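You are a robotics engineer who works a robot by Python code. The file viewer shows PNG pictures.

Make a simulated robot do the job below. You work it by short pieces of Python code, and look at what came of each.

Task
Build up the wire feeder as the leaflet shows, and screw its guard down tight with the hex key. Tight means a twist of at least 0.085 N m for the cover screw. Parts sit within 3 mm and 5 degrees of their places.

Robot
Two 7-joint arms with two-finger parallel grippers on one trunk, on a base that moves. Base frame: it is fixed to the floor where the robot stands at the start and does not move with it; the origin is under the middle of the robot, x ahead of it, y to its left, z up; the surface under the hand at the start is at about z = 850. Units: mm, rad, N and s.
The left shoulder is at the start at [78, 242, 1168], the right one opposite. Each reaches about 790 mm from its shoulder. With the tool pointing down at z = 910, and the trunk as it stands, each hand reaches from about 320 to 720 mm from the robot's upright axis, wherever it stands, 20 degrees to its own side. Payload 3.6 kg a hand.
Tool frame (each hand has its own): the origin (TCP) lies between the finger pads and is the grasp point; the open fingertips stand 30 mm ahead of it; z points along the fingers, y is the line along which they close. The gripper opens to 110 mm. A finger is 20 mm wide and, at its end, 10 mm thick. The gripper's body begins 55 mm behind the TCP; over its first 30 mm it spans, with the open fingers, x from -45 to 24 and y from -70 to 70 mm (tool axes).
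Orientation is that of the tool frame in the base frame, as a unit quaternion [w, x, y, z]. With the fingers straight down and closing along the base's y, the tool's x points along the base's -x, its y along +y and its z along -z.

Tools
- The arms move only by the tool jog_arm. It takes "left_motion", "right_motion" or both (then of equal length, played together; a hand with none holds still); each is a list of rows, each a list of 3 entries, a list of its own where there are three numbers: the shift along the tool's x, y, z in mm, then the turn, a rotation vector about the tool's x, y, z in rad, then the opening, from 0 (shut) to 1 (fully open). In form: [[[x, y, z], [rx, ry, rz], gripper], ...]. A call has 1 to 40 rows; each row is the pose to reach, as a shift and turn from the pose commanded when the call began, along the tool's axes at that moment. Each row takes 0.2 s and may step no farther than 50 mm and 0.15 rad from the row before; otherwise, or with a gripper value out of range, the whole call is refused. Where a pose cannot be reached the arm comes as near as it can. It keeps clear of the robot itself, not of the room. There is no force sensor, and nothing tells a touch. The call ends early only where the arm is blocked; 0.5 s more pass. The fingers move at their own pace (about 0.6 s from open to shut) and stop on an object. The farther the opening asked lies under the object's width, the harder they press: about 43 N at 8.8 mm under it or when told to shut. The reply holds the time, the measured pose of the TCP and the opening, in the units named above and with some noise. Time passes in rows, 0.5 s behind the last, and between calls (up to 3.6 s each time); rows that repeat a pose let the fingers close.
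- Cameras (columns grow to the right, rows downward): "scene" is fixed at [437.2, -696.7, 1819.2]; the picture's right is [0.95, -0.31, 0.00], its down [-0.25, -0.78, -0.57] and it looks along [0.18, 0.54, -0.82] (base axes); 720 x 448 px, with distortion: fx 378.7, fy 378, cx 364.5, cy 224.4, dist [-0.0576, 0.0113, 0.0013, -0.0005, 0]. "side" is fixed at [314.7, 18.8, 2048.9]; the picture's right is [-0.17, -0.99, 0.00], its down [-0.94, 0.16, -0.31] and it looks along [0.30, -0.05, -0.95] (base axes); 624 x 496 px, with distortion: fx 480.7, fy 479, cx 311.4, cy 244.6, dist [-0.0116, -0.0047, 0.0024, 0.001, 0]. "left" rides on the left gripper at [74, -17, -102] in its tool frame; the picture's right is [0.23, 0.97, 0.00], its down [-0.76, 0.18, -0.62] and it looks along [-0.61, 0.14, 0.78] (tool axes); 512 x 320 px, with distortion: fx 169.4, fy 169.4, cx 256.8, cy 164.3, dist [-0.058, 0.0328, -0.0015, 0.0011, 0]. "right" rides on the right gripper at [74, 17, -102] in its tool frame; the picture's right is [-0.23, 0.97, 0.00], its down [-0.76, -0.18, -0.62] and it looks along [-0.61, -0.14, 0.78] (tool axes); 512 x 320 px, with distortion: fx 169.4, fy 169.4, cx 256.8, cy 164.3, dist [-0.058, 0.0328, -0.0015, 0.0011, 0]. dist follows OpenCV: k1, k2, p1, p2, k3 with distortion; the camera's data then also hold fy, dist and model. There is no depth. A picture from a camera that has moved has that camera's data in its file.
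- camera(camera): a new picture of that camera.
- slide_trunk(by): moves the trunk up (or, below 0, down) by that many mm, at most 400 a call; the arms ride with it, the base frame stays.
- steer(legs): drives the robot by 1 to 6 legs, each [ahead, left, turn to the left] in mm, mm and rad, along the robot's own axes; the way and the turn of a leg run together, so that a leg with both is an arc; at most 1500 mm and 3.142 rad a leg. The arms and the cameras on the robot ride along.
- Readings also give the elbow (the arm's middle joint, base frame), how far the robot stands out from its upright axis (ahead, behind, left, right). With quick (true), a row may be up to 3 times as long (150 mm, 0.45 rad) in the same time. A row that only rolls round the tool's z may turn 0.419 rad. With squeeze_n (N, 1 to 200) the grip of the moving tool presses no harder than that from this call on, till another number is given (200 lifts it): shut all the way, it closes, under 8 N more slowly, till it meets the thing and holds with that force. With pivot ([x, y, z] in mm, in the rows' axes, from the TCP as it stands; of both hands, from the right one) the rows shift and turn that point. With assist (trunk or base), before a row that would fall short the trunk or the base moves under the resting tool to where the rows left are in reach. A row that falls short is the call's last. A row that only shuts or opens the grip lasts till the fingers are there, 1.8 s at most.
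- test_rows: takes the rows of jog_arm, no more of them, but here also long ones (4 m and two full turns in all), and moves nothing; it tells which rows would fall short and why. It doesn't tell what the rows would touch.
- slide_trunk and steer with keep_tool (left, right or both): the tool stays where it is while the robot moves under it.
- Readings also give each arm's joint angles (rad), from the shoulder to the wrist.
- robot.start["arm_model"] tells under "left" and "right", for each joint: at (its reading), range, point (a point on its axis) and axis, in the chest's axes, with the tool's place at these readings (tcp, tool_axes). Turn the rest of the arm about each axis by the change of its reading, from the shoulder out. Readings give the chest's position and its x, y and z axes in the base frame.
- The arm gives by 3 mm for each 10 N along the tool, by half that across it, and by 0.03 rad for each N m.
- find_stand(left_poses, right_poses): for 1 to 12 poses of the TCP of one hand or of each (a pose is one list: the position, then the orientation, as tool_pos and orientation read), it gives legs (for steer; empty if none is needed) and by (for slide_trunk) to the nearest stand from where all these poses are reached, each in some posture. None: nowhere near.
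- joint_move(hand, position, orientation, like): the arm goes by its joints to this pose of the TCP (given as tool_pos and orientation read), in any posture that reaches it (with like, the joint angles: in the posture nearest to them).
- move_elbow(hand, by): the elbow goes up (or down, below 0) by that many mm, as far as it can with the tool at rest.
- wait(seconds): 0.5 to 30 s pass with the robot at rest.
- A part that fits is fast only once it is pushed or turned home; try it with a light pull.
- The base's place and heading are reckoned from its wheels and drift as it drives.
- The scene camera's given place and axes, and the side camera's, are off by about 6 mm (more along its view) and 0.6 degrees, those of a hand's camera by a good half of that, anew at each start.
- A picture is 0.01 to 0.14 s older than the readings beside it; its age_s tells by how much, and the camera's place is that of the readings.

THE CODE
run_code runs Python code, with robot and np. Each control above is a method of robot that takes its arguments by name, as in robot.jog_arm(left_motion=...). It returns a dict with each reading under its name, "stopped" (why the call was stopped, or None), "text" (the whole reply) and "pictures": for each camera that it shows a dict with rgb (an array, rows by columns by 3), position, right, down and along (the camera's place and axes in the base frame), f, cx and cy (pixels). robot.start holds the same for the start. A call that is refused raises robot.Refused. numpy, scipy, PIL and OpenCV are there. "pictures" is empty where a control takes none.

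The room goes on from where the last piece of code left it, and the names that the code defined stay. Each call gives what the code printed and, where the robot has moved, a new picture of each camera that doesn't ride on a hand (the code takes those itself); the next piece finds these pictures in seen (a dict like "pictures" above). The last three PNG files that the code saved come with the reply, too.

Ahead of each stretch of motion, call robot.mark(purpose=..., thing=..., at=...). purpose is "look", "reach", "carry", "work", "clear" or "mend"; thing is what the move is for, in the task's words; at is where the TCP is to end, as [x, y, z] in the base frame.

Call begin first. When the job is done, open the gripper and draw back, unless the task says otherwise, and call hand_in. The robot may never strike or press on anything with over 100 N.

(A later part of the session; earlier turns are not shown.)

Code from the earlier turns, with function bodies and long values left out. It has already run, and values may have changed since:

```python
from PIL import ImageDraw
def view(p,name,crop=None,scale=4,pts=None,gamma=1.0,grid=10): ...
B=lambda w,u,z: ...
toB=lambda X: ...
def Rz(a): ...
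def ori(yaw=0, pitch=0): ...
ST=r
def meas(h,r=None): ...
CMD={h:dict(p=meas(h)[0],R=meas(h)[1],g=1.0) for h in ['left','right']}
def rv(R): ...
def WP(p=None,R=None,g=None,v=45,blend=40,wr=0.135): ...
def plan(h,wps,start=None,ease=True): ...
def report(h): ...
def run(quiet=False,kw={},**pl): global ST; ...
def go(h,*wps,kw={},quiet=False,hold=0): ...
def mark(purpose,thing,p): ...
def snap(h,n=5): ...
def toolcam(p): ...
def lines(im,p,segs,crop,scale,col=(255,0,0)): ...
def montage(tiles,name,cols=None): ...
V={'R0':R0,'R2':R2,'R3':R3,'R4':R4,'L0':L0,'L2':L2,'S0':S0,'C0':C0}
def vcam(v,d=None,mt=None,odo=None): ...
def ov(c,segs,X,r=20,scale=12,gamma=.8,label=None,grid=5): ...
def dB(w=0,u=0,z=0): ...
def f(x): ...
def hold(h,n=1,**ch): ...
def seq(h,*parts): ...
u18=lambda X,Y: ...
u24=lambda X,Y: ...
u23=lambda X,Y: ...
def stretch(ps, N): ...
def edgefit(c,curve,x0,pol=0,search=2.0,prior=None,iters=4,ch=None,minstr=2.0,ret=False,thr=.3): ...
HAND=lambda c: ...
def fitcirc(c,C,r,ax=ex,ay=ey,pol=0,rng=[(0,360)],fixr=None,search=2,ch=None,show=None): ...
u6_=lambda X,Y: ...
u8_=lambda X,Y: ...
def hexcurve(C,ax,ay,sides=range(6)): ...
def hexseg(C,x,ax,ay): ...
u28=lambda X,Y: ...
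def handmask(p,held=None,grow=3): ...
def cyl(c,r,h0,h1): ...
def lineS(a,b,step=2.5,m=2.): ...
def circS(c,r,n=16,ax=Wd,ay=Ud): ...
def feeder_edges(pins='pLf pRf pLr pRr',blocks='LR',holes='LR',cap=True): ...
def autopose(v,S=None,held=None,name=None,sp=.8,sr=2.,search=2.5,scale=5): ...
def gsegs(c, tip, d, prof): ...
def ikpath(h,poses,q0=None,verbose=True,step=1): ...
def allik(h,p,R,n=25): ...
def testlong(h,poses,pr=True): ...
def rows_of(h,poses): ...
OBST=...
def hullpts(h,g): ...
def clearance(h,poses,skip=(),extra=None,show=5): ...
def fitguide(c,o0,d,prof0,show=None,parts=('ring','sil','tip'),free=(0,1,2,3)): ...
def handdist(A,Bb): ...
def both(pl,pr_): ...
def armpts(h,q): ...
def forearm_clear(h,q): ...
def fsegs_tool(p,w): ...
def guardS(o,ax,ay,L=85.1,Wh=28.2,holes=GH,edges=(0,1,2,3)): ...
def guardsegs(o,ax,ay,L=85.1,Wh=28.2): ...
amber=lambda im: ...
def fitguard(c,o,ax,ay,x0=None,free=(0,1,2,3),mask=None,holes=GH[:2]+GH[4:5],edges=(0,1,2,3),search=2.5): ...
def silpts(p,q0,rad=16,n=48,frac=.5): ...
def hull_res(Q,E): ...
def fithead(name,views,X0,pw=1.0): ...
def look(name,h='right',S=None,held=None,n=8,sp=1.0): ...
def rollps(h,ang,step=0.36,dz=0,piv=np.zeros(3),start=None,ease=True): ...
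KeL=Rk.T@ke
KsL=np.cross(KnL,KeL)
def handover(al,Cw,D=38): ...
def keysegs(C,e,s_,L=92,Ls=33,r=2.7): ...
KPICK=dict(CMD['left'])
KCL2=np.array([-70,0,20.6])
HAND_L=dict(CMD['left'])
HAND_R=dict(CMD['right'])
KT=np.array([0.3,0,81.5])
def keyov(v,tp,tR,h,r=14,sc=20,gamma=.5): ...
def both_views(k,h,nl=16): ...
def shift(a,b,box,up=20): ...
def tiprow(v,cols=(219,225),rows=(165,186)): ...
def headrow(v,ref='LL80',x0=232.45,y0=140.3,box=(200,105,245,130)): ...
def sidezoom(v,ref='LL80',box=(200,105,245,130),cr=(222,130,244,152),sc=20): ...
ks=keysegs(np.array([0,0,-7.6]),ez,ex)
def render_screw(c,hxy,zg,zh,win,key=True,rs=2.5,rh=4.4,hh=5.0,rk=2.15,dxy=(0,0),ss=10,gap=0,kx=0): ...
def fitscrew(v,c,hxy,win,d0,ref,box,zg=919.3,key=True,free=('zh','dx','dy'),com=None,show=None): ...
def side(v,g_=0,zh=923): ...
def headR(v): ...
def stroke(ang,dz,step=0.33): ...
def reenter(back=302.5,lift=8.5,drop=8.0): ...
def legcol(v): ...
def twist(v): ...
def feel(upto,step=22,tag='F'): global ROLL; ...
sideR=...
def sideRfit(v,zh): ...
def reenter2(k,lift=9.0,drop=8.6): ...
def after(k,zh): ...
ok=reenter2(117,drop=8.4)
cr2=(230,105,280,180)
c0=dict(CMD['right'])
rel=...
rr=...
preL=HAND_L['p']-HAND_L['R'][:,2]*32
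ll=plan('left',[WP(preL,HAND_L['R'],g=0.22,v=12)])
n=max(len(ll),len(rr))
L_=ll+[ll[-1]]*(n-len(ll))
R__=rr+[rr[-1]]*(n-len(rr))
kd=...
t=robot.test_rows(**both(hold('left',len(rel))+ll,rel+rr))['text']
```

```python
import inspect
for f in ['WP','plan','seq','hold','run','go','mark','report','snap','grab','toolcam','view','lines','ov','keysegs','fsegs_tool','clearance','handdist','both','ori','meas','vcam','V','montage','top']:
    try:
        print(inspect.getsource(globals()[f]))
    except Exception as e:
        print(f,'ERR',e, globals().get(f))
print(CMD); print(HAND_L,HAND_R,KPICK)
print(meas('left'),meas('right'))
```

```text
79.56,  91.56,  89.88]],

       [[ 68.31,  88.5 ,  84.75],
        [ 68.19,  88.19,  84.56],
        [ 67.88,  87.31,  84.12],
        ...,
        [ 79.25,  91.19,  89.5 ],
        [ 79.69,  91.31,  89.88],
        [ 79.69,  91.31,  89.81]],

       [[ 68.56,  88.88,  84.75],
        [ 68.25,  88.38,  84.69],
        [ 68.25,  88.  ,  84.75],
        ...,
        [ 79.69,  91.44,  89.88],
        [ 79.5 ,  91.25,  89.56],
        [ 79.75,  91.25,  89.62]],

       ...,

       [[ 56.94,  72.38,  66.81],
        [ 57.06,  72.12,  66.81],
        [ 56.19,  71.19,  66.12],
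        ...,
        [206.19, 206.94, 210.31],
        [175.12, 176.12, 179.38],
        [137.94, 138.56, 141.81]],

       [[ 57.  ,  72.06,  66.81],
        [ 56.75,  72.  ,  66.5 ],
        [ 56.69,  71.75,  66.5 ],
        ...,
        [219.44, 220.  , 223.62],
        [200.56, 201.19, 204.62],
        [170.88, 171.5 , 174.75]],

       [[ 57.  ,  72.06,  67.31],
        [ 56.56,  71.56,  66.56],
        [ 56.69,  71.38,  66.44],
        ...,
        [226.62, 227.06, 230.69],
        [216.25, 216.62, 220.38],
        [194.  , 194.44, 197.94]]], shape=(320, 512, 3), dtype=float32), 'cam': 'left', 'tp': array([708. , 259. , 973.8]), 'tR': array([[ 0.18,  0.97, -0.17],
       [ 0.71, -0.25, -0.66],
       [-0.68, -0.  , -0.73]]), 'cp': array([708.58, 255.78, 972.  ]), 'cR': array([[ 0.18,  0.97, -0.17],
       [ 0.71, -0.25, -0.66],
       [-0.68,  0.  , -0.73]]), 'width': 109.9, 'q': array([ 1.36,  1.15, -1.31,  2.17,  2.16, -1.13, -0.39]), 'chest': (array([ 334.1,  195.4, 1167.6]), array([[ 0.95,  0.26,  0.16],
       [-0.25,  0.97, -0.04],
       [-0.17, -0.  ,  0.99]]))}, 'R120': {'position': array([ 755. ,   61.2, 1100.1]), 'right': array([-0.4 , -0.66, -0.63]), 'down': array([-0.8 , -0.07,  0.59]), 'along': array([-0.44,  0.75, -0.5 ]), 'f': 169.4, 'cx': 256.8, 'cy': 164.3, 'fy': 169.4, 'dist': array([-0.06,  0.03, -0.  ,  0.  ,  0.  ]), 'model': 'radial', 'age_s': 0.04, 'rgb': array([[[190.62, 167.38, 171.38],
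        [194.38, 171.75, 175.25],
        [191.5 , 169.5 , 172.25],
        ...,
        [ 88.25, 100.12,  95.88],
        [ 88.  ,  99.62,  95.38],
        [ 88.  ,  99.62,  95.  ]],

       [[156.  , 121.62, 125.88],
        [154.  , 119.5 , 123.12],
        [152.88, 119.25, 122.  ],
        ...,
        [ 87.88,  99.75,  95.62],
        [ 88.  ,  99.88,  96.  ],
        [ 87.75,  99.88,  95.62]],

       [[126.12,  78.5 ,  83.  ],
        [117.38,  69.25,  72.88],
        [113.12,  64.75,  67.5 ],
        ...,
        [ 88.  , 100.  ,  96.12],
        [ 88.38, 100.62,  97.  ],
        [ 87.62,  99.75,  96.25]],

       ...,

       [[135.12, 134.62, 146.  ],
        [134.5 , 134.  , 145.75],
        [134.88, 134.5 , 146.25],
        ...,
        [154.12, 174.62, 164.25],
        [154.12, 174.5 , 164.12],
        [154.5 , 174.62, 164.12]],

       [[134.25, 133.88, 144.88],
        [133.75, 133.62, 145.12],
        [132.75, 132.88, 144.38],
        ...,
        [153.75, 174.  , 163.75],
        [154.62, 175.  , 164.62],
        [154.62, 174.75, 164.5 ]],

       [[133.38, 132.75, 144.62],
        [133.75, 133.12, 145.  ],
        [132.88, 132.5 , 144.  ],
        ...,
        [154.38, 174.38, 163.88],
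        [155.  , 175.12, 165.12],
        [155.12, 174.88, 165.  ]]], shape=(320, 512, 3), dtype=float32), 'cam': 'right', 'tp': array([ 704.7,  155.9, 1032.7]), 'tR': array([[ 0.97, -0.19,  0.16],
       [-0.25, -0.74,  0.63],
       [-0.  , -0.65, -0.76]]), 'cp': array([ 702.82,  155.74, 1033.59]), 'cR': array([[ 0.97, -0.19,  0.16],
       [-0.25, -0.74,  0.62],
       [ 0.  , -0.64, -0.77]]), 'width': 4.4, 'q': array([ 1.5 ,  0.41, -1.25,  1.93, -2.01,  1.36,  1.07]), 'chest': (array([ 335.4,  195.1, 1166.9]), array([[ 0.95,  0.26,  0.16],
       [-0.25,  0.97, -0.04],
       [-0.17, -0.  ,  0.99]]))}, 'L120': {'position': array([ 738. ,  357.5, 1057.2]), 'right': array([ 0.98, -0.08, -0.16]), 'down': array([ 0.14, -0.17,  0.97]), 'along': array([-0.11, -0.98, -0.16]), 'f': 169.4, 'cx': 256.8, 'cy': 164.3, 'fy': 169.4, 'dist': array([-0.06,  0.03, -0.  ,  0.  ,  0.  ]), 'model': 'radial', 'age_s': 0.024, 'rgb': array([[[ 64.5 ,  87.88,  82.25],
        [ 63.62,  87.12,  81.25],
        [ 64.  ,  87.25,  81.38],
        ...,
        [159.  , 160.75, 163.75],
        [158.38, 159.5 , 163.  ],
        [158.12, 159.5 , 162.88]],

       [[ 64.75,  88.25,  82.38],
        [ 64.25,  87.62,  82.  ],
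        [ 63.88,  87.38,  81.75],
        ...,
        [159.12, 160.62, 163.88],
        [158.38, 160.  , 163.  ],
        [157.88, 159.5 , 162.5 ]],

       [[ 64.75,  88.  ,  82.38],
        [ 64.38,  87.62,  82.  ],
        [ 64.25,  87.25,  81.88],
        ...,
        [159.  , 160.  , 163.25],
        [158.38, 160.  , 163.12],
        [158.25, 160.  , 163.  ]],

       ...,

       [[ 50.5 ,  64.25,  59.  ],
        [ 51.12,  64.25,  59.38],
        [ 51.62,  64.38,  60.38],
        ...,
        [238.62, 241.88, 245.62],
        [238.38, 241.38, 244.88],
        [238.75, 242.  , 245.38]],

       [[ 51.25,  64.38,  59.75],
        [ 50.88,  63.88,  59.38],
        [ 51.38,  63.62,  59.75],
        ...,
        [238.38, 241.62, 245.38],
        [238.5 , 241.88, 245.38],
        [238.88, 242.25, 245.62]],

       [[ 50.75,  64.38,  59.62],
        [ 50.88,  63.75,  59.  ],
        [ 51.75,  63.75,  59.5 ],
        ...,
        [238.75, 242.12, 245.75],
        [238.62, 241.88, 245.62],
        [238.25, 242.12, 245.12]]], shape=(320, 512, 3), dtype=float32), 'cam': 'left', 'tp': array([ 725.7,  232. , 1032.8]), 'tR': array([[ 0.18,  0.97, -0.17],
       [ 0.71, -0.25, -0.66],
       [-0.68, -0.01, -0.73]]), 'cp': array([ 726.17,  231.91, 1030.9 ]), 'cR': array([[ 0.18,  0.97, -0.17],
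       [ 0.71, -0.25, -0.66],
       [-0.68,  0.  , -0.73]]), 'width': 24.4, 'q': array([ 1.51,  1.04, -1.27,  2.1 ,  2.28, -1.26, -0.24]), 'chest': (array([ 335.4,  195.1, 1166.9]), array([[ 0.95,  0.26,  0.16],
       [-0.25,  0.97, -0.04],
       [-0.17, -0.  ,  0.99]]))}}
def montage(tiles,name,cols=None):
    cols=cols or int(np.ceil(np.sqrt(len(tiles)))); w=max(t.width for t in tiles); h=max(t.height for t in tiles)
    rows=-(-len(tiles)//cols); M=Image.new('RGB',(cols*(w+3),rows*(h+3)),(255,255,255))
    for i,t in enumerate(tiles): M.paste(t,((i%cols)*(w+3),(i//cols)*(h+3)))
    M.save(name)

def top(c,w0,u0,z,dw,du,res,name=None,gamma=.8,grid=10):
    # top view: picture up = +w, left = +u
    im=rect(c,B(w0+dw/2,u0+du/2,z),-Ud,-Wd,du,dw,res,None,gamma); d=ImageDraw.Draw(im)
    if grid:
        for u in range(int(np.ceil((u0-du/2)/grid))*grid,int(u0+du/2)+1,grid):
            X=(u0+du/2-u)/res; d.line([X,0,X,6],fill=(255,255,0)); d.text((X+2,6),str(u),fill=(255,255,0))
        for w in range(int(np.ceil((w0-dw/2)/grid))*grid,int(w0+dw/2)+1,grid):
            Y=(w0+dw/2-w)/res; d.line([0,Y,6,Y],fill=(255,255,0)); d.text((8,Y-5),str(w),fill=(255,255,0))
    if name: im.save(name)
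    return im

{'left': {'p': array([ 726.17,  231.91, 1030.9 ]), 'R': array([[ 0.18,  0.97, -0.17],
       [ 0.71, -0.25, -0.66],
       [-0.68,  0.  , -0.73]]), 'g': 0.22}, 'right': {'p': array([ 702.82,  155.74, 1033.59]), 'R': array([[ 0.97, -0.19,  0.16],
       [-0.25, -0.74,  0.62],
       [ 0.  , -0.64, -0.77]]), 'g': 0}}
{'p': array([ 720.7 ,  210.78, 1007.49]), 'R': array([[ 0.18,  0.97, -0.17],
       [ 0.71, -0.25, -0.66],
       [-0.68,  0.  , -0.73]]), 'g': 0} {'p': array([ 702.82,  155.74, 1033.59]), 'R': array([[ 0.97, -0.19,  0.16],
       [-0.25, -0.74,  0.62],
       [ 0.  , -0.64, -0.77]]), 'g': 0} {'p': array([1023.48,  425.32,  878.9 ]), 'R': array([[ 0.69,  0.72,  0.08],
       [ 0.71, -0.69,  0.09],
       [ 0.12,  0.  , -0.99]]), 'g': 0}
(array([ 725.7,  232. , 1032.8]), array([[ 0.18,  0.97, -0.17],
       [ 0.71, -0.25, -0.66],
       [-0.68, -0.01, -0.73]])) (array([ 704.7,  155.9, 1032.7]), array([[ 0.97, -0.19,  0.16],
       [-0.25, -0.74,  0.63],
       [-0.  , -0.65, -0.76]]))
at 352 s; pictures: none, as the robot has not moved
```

```python
np.set_printoptions(precision=2,suppress=True)
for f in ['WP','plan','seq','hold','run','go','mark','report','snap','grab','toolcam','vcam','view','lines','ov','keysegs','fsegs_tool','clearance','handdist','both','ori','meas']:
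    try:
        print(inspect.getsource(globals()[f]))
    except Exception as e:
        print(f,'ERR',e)
print(list(V.keys())[-12:])
```

```text
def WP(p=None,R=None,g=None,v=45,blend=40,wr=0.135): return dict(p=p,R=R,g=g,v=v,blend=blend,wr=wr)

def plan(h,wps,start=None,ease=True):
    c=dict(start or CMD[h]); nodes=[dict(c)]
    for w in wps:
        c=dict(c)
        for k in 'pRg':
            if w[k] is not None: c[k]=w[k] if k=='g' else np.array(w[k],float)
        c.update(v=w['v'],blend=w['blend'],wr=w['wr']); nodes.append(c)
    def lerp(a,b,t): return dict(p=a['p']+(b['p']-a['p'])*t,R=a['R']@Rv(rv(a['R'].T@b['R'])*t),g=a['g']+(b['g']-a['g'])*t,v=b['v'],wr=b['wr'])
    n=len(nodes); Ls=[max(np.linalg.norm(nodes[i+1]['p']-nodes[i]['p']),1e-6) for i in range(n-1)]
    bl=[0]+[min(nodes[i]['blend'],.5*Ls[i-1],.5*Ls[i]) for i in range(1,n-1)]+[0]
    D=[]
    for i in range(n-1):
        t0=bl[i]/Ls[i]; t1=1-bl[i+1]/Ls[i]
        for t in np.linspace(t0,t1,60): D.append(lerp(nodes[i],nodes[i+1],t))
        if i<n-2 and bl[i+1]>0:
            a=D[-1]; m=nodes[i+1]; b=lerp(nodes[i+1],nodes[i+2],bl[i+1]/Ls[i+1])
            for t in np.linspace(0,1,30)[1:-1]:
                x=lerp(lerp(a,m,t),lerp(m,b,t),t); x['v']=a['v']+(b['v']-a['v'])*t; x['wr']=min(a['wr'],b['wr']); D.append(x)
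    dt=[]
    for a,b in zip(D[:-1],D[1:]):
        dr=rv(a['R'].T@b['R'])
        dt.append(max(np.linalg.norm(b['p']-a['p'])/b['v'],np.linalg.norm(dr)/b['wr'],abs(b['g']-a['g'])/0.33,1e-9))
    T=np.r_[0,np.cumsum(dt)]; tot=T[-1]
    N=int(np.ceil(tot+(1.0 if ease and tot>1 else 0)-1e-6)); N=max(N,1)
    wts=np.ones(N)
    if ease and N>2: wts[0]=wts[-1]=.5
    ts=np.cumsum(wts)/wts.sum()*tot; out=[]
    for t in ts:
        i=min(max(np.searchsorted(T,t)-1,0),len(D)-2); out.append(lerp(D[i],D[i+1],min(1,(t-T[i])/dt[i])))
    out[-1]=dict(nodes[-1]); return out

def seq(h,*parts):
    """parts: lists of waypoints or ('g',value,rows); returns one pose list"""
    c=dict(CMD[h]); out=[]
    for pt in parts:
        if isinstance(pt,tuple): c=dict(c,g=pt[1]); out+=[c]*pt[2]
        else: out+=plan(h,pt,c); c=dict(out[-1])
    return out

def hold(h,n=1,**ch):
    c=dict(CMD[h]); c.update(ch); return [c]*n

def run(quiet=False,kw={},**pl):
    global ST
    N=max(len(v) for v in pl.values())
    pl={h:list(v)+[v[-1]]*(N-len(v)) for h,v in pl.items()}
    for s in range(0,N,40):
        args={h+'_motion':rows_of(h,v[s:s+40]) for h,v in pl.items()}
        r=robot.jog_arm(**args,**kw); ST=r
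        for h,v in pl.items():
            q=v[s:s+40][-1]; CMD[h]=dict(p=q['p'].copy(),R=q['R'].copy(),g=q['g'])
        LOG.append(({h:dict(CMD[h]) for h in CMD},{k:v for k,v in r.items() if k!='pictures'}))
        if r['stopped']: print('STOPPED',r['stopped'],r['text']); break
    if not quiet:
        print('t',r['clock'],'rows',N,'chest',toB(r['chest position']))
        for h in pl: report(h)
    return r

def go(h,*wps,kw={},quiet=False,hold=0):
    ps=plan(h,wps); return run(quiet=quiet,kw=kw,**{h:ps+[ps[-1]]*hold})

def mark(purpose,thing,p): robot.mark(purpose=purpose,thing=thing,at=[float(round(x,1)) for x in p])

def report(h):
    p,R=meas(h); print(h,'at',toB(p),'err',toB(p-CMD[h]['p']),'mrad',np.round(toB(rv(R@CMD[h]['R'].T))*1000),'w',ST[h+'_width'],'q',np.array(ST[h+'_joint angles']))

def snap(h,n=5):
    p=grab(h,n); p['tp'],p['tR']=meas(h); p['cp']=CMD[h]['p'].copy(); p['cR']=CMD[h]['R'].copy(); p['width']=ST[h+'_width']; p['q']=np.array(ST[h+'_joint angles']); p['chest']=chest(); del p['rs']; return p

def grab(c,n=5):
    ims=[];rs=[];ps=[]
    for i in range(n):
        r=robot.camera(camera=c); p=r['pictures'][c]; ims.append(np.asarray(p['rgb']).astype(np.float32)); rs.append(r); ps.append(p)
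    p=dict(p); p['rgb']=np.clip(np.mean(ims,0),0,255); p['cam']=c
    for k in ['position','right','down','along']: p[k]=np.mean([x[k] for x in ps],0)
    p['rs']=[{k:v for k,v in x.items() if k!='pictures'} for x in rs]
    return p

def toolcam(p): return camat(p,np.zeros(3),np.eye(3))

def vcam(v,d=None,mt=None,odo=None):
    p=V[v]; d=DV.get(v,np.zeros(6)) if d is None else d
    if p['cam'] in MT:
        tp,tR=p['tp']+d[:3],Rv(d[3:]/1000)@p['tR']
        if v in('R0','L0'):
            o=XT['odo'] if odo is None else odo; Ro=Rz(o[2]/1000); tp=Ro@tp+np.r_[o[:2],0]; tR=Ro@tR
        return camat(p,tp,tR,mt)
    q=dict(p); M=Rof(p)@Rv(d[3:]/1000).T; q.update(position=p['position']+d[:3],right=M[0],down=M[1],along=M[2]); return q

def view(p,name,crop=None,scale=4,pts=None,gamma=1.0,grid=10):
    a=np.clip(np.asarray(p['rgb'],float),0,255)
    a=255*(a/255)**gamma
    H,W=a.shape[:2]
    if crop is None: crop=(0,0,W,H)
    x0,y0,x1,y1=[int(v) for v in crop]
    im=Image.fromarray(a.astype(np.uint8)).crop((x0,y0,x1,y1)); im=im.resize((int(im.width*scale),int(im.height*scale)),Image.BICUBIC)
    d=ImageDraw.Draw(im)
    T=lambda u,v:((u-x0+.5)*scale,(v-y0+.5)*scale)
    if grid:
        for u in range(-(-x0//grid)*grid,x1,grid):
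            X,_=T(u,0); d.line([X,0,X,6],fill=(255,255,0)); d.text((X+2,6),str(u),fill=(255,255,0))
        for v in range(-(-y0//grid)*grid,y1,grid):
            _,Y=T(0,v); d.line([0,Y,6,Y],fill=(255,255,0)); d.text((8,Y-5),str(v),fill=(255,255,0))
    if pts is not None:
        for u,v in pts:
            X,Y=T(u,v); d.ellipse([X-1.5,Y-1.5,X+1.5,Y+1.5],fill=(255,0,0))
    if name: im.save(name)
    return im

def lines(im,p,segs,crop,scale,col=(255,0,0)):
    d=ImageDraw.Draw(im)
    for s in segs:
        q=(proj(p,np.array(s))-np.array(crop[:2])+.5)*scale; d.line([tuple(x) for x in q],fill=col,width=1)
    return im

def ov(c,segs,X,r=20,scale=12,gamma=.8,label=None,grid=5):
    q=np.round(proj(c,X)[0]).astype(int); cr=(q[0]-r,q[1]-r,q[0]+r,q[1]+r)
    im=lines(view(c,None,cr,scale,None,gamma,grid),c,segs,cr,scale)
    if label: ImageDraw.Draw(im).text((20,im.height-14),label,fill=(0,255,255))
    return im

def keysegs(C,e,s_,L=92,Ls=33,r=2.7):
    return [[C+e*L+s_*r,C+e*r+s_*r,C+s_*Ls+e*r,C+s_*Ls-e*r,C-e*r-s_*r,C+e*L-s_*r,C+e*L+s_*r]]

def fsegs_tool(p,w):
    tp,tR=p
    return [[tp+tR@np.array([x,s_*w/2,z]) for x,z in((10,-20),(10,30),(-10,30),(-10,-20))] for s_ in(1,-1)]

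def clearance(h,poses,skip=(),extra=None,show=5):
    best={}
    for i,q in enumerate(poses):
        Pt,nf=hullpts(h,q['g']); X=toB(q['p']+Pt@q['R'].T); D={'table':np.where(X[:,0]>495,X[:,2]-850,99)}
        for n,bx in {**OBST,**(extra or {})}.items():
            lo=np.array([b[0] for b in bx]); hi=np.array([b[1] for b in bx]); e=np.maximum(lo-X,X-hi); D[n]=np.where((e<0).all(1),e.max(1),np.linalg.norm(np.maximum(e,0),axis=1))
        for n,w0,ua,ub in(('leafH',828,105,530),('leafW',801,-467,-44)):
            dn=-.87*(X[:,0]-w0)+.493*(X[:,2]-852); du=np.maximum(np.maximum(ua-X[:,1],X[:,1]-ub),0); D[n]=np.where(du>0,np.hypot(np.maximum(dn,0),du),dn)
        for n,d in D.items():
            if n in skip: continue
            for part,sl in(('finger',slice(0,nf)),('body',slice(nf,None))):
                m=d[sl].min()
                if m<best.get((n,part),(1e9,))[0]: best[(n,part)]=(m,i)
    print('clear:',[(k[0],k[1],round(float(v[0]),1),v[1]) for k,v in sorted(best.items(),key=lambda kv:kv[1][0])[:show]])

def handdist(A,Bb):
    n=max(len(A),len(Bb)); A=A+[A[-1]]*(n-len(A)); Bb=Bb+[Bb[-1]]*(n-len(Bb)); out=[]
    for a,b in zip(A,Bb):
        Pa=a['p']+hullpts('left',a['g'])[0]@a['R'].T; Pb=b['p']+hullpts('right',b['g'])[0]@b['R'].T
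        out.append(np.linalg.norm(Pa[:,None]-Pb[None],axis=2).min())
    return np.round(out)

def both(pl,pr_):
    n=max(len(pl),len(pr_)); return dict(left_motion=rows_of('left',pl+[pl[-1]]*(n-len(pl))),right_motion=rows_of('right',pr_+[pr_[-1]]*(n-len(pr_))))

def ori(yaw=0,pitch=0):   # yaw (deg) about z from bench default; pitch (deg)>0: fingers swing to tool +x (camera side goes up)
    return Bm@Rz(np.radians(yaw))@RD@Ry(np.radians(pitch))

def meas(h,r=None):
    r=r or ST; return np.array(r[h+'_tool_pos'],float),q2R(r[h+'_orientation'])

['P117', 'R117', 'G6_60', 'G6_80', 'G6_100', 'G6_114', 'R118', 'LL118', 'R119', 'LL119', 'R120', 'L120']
at 352 s; pictures: none, as the robot has not moved
```

```python
RL=CMD['left']['R']; tgt=CMD['left']['p']+RL@np.array([3.0,-2.3,33.3])
mark('reach','hex key',tgt)
go('left',WP(tgt,v=12))
report('right')
V['R121']=snap('right',6); V['L121']=snap('left',6)
pr,Rr=meas('right'); pl_,Rl=meas('left')
C=pr+Rr@np.array([0,0,-8.]); e=Rr[:,2]; s_=Rr[:,0]
print('corner in left',Rl.T@(C-pl_),Rl.T@e,Rl.T@s_)
segs=keysegs(C,e,s_,90)+fsegs_tool((pl_,Rl),ST['left_width'])
X=C+e*66
ov(vcam('R121'),segs,X,r=36,scale=11).save('a.png'); ov(vcam('L121'),segs,X,r=45,scale=9).save('b.png')
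ov(vcam('R121'),[],X,r=36,scale=11).save('c.png')
```

```text
t 353.1 rows 4 chest [ 275.82  272.72 1166.9 ]
left at [ 640.84  384.96 1005.5 ] err [-1.86 -0.82  1.  ] mrad [0. 5. 1.] w 24.4 q [ 1.46  0.99 -1.3   2.11  2.16 -1.2  -0.22]
right at [ 640.96  327.36 1034.7 ] err [-0.5   0.65  1.11] mrad [ 3. -0.  3.] w 4.4 q [ 1.5   0.41 -1.25  1.93 -2.01  1.36  1.07]
corner in left [-69.99  -0.11  16.98] [0.99 0.   0.12] [-0.  1. -0.]
at 353 s; pictures: scene, side, a.png, b.png, c.png
```

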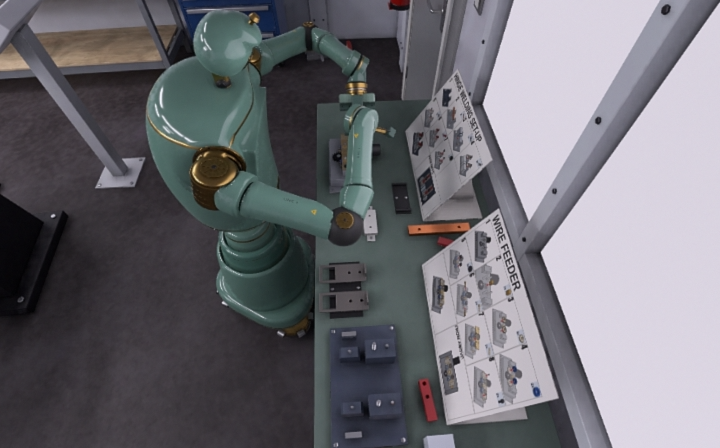

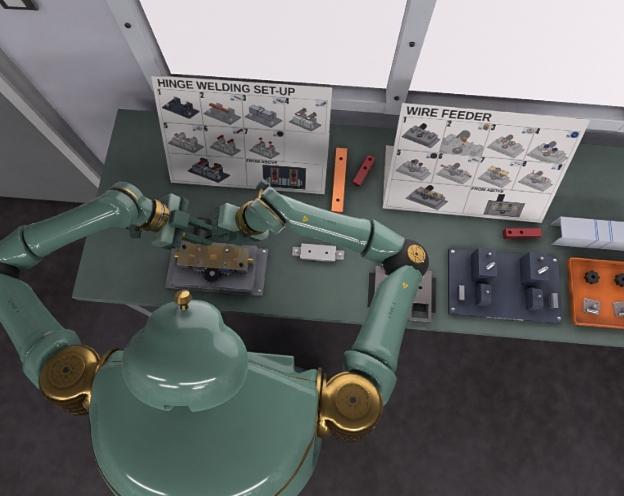

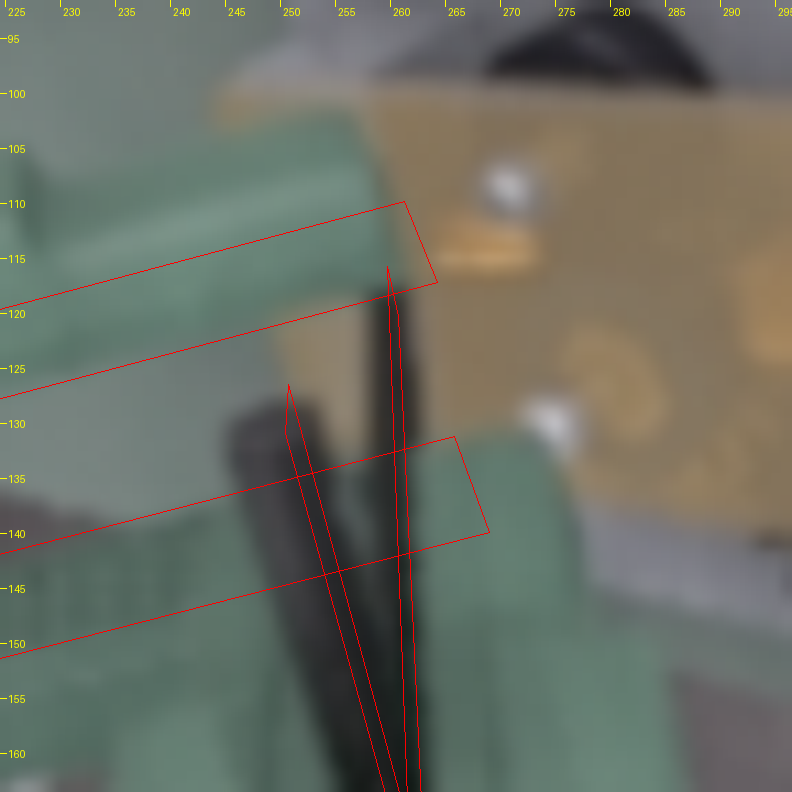

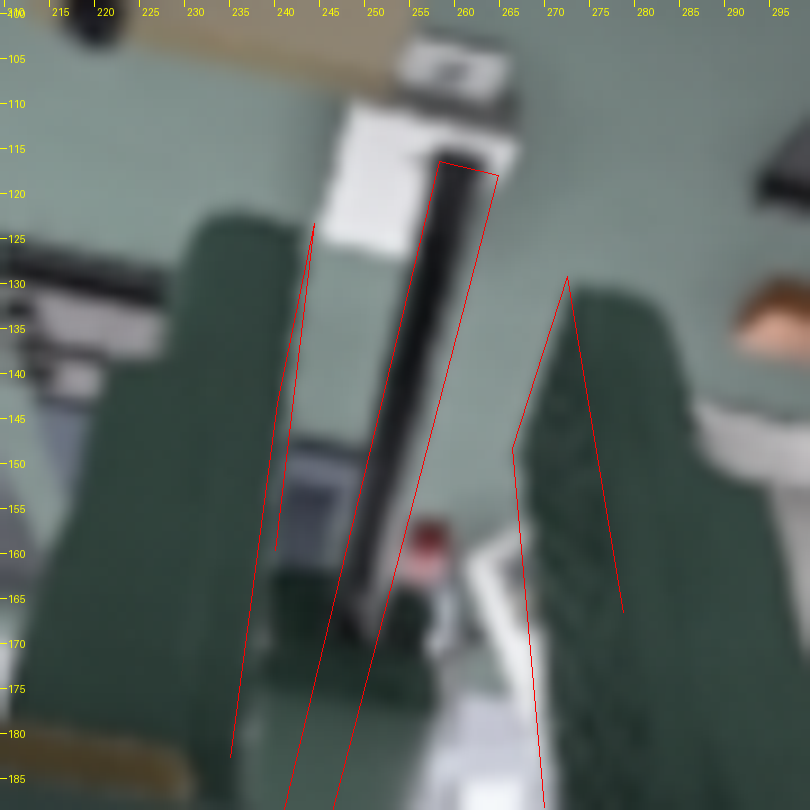

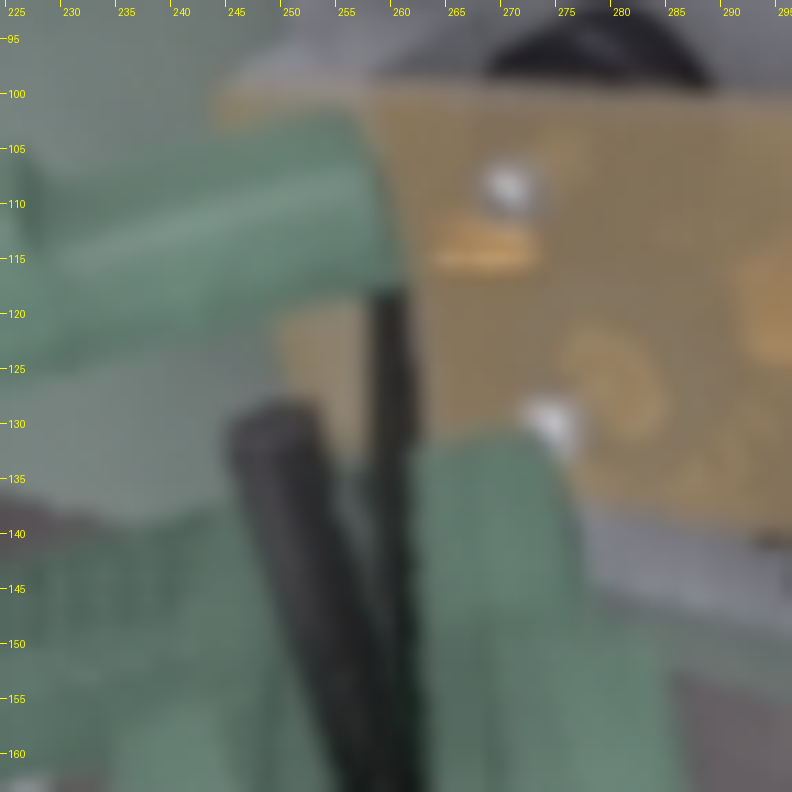

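```python
tiles=[]
for v in ['R75','R76','R121']:
    c=vcam(v); print(v,toB(V[v]['tp']),V[v]['width'])
    tiles.append(view(c,None,(232,95,292,155),8,None,.8,5))
montage(tiles,'a.png',3)
# left view: compare with the left pictures of the original grip
print([k for k in V if k.startswith('L7')])
tiles=[]
for v in [k for k in V if k.startswith('L7')][-5:]+['L121']:
    im=view(vcam(v),None,(220,100,300,190),5,None,.7,10); ImageDraw.Draw(im).text((20,im.height-14),v+' w%.1f'%V[v]['width'],fill=(0,255,255)); tiles.append(im)
montage(tiles,'b.png',3)
```

```text
R75 [ 642.24  325.62 1033.3 ] 19.5
R76 [ 641.71  328.07 1033.3 ] 4.4
R121 [ 640.96  327.36 1034.7 ] 4.4
['L7']
at 353 s; pictures: a.png, b.png
```

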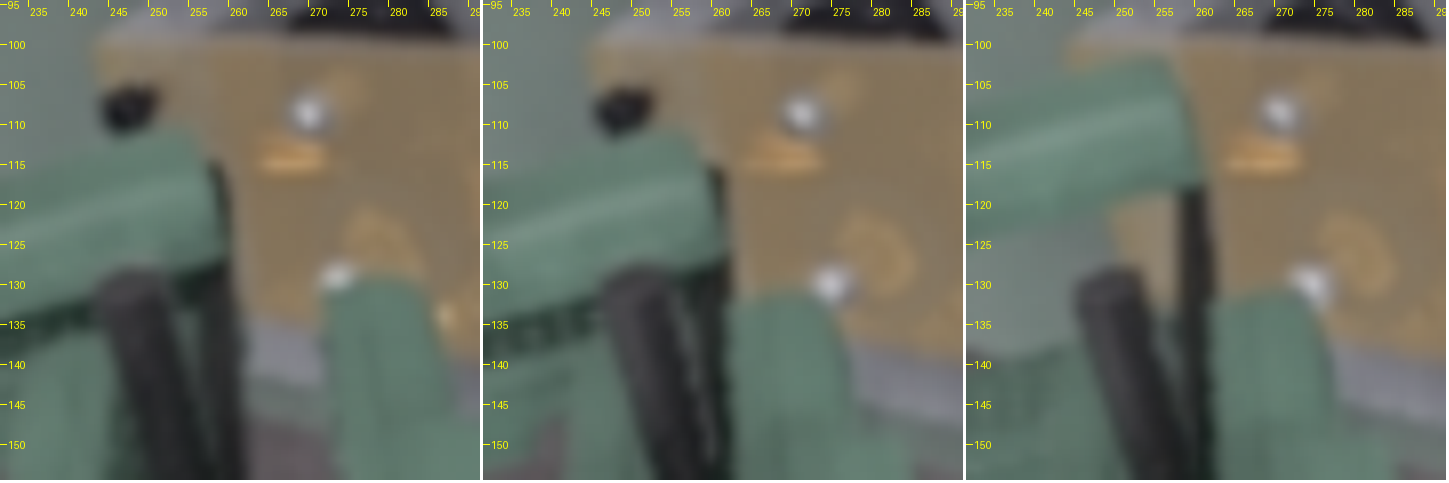

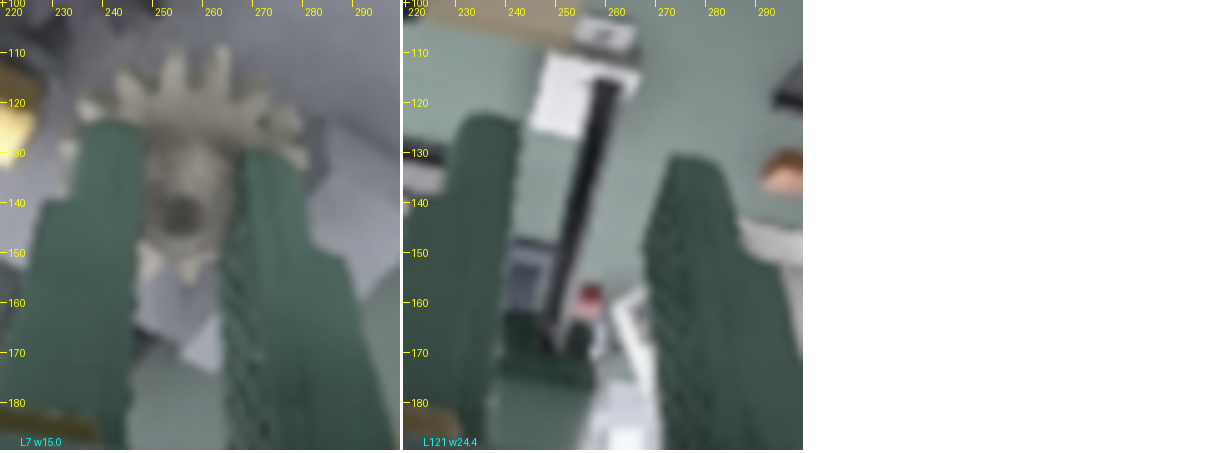

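```python
run(left=hold('left',3,g=0)); report('right')
V['R122']=snap('right',4)
view(vcam('R122'),'a.png',(232,95,292,155),10,None,.8,5)
pr,Rr=meas('right'); pl_,Rl=meas('left')
C=pr+Rr@np.array([0,0,-8.]); e=Rr[:,2]; s_=Rr[:,0]
KB=(Rl.T@(C-pl_),Rl.T@e,Rl.T@s_); print('corner in left',KB, 'orig',KCL2,KeL,KsL)
print('KPICK',toB(KPICK['p']))
print(OBST)
print({k:v for k,v in ST.items() if k not in('pictures','text')})
print({k:v for k,v in robot.start.items() if k in('left_tool_pos','right_tool_pos','left_orientation','right_orientation')})
```

```text
t 354.0 rows 3 chest [ 275.82  272.72 1166.9 ]
left at [ 640.96  384.89 1005.2 ] err [-1.74 -0.89  0.7 ] mrad [0. 3. 5.] w 4.0 q [ 1.46  0.99 -1.3   2.12  2.15 -1.2  -0.22]
right at [ 641.06  327.39 1034.9 ] err [-0.4   0.68  1.31] mrad [ 4. -3. -0.] w 4.4 q [ 1.5   0.41 -1.25  1.94 -2.01  1.36  1.08]
corner in left (array([-70.26,  -0.34,  16.54]), array([0.99, 0.01, 0.12]), array([-0.01,  1.  , -0.  ])) orig [-70.    0.   20.6] [0.99 0.   0.12] [-0.  1. -0.]
KPICK [884.44 667.96 878.9 ]
{'base': ((540, 660), (243, 494), (850, 857)), 'body': ((543, 658), (269, 468), (850, 890.5)), 'blkR': ((584, 641), (283.5, 308), (890, 915)), 'blkL': ((584, 641), (429.5, 454), (890, 915)), 'rolls': ((572, 646), (312, 426), (890, 911)), 'pins': ((591, 634), (330, 407), (890, 925)), 'motor': ((657, 728), (394, 440), (850, 894)), 'bplate': ((748, 798), (144, 274), (850, 855)), 'lip1': ((748, 798), (258, 270), (850, 870)), 'lip2': ((748, 798), (148, 160), (850, 870)), 'bolts': ((754, 795), (204, 214), (850, 859)), 'holder': ((643, 682), (70, 160), (850, 872)), 'holdertabs': ((648, 676), (48, 182), (850, 859)), 'hinges': ((498, 648), (-190, -15), (850, 885)), 'orange': ((776, 962), (58, 92), (850, 866)), 'guard': ((525, 700), (543, 603), (850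, 854))}
{'stopped': None, 'clock': 354.0, 'left_tool_pos': [716.9, 212.2, 1005.2], 'left_orientation': [0.224, 0.734, 0.572, -0.29], 'left_width': 4.0, 'left_joint angles': [1.457, 0.988, -1.299, 2.115, 2.155, -1.196, -0.22], 'left_elbow': [662.1, 610.4, 1117.1], 'right_tool_pos': [702.6, 156.5, 1034.9], 'right_orientation': [-0.341, 0.932, -0.118, 0.045], 'right_width': 4.4, 'right_joint angles': [1.503, 0.408, -1.253, 1.936, -2.014, 1.363, 1.077], 'right_elbow': [549.3, -215.8, 1104.4], "left joints allow a turn about the tool's z of": [3.665, -4.014], 'trunk travel left (down, up)': [-279.0, 484.0], 'robot x, y, heading': [277.9, 207.8, -0.259], 'stands out': [528.0, 326.0, 555.0, 405.0], 'chest position': [335.3, 195.0, 1166.9], 'chest axes': [[0.9531, -0.2524, -0.167], [0.256, 0.9667, -0.0001], [0.1615, -0.0427, 0.986]]}
{'left_tool_pos': [472.3, 243.4, 1198.7], 'left_orientation': [0.0, -0.001, 1.0, 0.001], 'right_tool_pos': [477.7, -172.1, 1203.7], 'right_orientation': [0.0, 0.0, 1.0, 0.0]}
at 354 s; pictures: scene, side, a.png
```

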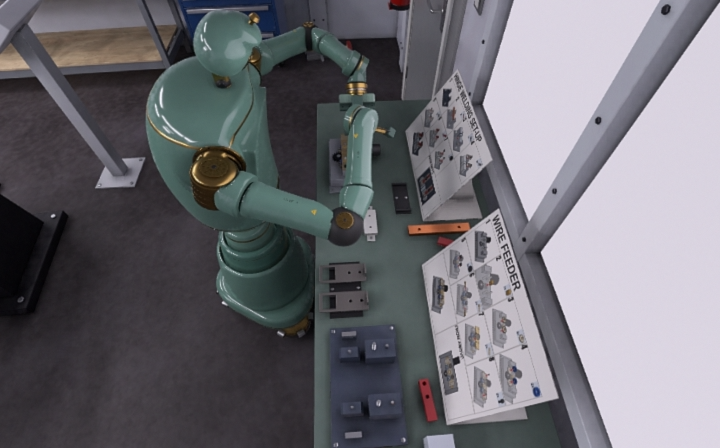

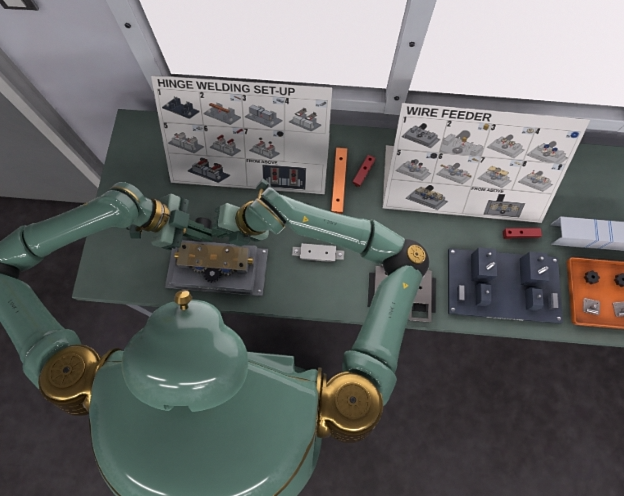

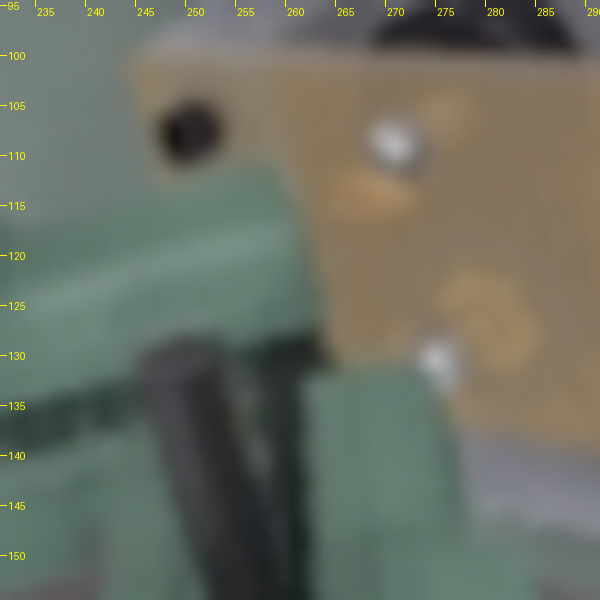

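```python
RR=CMD['right']['R']; pR=CMD['right']['p']
print('right tool axes in bench',[toB(RR[:,i]+B(0,0,0)) for i in range(3)])
restR=B(620,215,1120)
prr=seq('right',('g',0.22,2),[WP(pR-RR[:,2]*65,v=22,blend=20),WP(restR,None,0.6,v=40)])
pk_up=KPICK['p']+np.array([0,0,30.])
pll=hold('left',6)+plan('left',[WP(B(745,520,1000),ori(262,-18),v=40,blend=60),WP(KPICK['p']+dB(-10,-10,70),ori(242,5),v=40,blend=40),WP(pk_up,KPICK['R'],v=22)])
print(len(prr),len(pll))
print(robot.test_rows(**both(pll,prr))['text'])
clearance('left',pll); clearance('right',prr)
print(handdist(pll,prr))
# key tips along the way
for q in pll[5::2]:
    C=q['p']+q['R']@KB[0]; print(toB(q['p']),toB(C),toB(C+q['R']@KB[1]*90),toB(C+q['R']@KB[2]*33))
```

```text
right tool axes in bench [array([ 1., -0.,  0.]), array([-0.  , -0.77, -0.64]), array([ 0.  ,  0.64, -0.77])]
8 18
every row is in reach
clear: [('table', 'finger', 27.9, 17), ('leafH', 'body', 39.8, 14), ('pins', 'finger', 50.7, 6), ('rolls', 'finger', 63.5, 6), ('blkL', 'finger', 63.8, 7)]
clear: [('pins', 'finger', 71.4, 0), ('blkR', 'finger', 84.1, 0), ('rolls', 'finger', 85.4, 0), ('body', 'finger', 105.9, 0), ('motor', 'finger', 121.4, 0)]
[ 21.  21.  31.  53.  63.  86. 128. 170. 196. 225. 256. 289. 319. 349. 376. 393. 397. 398.]
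[ 642.7   385.78 1004.5 ] [ 642.36  323.12 1040.32] [643.09 381.21 971.58] [ 675.36  322.95 1040.53]
[ 678.58  432.85 1002.92] [ 674.77  365.57 1028.77] [679.22 433.32 969.7 ] [ 707.71  363.76 1029.18]
[726.67 495.37 999.97] [ 717.88  424.7  1011.75] [728.12 502.41 967.53] [ 750.62  420.59 1012.1 ]
[777.34 554.39 987.12] [760.79 484.15 985.92] [781.02 566.76 956.5 ] [792.88 476.48 986.46]
[829.47 610.03 966.65] [803.8  543.81 953.78] [836.6  626.22 938.52] [834.5  531.7  954.35]
[875.41 658.85 940.02] [842.84 598.63 917.15] [885.91 677.61 914.69] [871.82 582.83 917.19]
[884.44 667.96 908.9 ] [850.82 609.17 883.92] [895.73 687.16 884.24] [879.42 592.7  883.92]
at 354 s; pictures: scene, side
```

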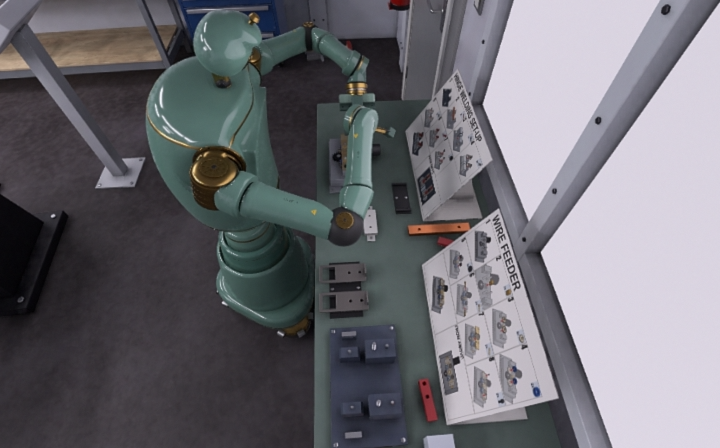

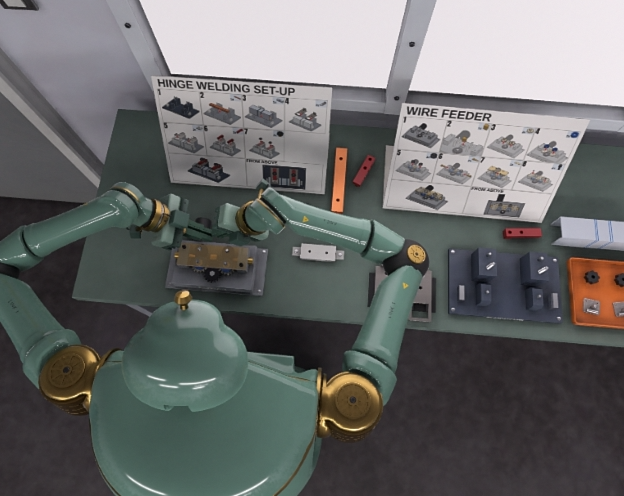

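```python
restR=B(625,205,1125)
prr=seq('right',('g',0.22,3),[WP(pR-RR[:,2]*65,v=24,blend=20),WP(restR,None,1.0,v=40)])
mark('clear','hex key',restR)
run(right=prr); report('left')
V['R123']=snap('right',6); V['L123']=snap('left',4)
view(vcam('R123'),'a.png',(130,30,400,220),4,None,.8,20)
pl_,Rl=meas('left'); C=pl_+Rl@KB[0]
ov(vcam('R123'),keysegs(C,Rl@KB[1],Rl@KB[2],90),C+Rl@KB[1]*30,r=40,scale=10).save('b.png')
```

```text
t 356.5 rows 9 chest [ 275.82  272.72 1166.9 ]
right at [ 624.77  205.84 1123.9 ] err [-0.23  0.84 -1.1 ] mrad [6. 2. 4.] w 109.7 q [ 1.62  0.75 -1.05  2.09 -1.73  1.56  0.9 ]
left at [ 640.62  385.01 1005.  ] err [-2.08 -0.77  0.5 ] mrad [-1. -0.  2.] w 4.0 q [ 1.46  0.99 -1.3   2.12  2.15 -1.19 -0.22]
at 357 s; pictures: scene, side, a.png, b.png
```

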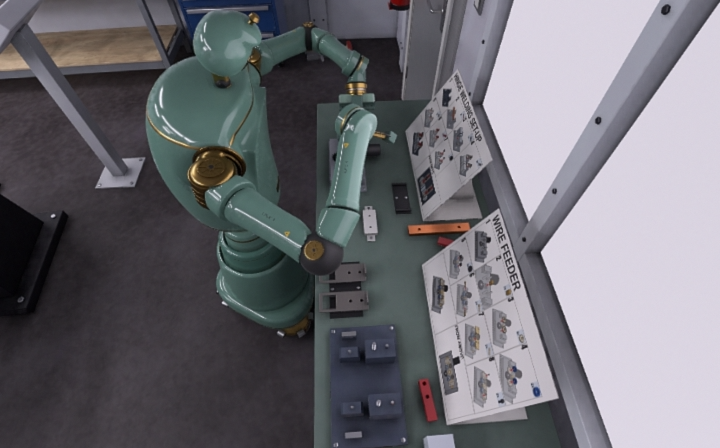

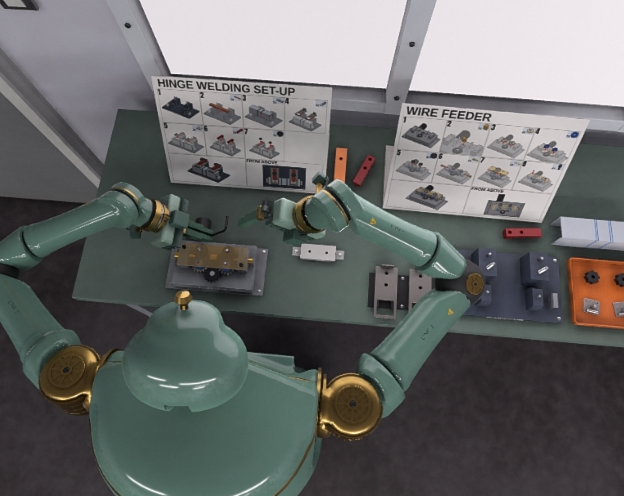

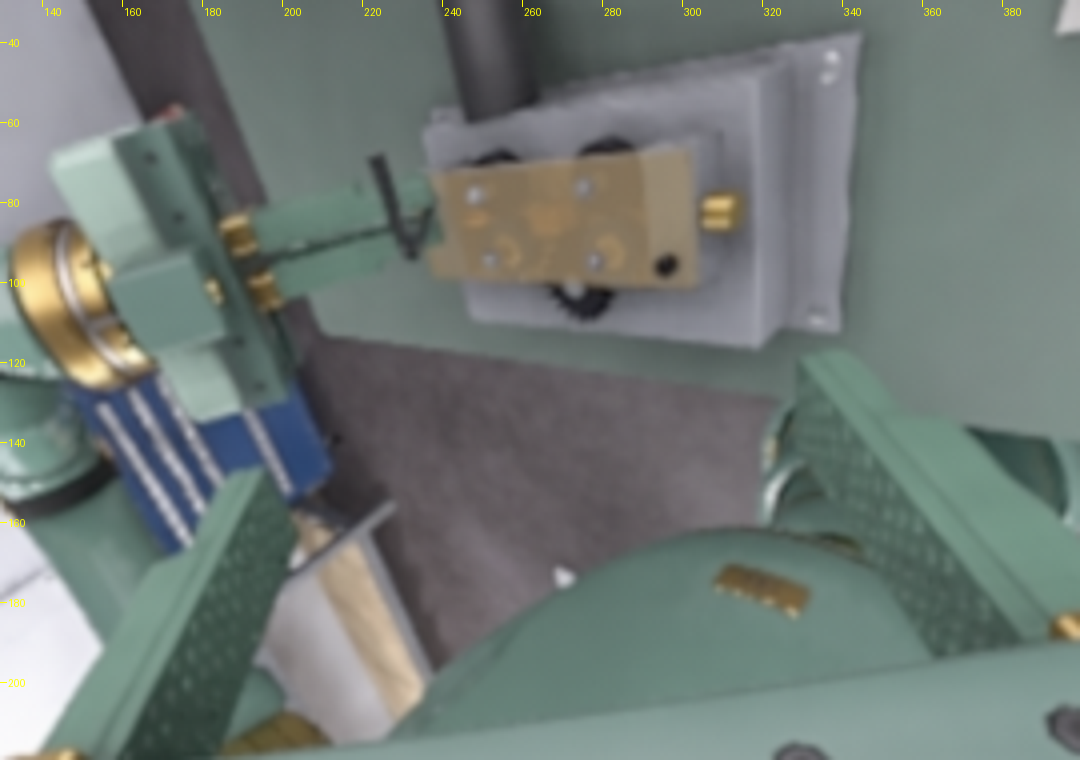

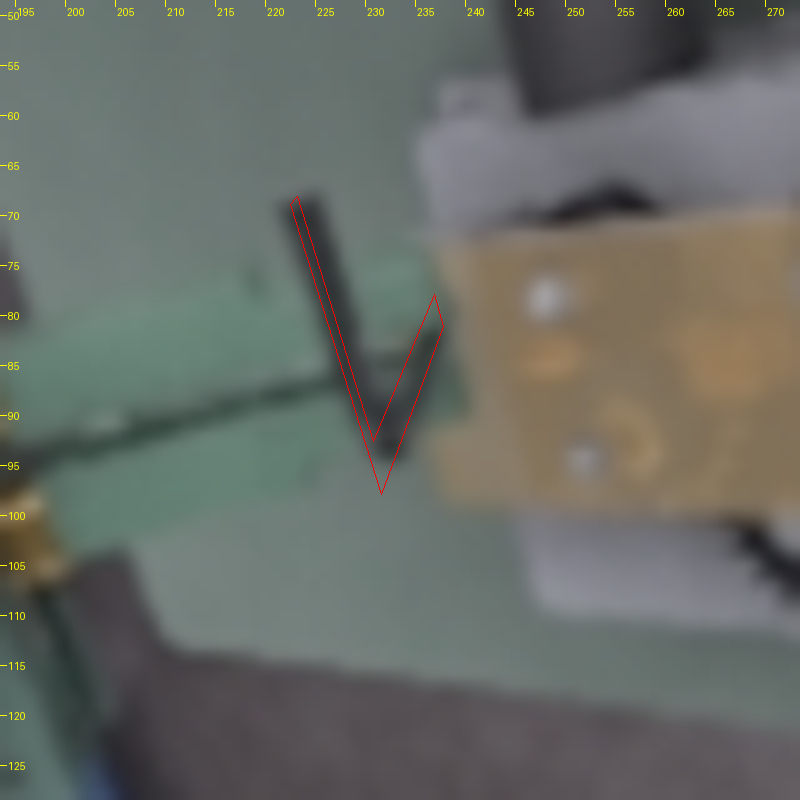

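```python
end=KPICK['p']+np.array([0,0,4.5])
pll=plan('left',[WP(B(745,520,1000),ori(262,-18),v=40,blend=60),WP(KPICK['p']+dB(-8,-8,65),ori(242,5),v=40,blend=35),WP(KPICK['p']+np.array([0,0,18.]),KPICK['R'],v=24,blend=5),WP(end,v=8)])
clearance('left',pll)
mark('carry','hex key',end)
run(left=pll)
V['L124']=snap('left',6)
pl_,Rl=meas('left'); C=pl_+Rl@KB[0]
print('key',toB(C),toB(C+Rl@KB[1]*90),toB(C+Rl@KB[2]*33))
view(vcam('L124'),'a.png',(190,90,330,220),6,None,.8,10)
```

```text
clear: [('table', 'finger', 2.4, 13), ('leafH', 'body', 38.0, 8), ('pins', 'finger', 50.6, 0), ('rolls', 'finger', 63.6, 0), ('blkL', 'finger', 63.6, 1)]
t 359.7 rows 14 chest [ 274.45  274.02 1167.2 ]
left at [884.14 669.21 885.5 ] err [-0.3   1.25  2.1 ] mrad [-1.  5.  6.] w 4.0 q [ 1.54  0.43 -1.36  0.43  1.78 -1.68 -1.57]
key [850.75 610.2  860.74] [895.21 688.45 860.77] [879.44 593.9  860.63]
at 360 s; pictures: scene, side, a.png
```

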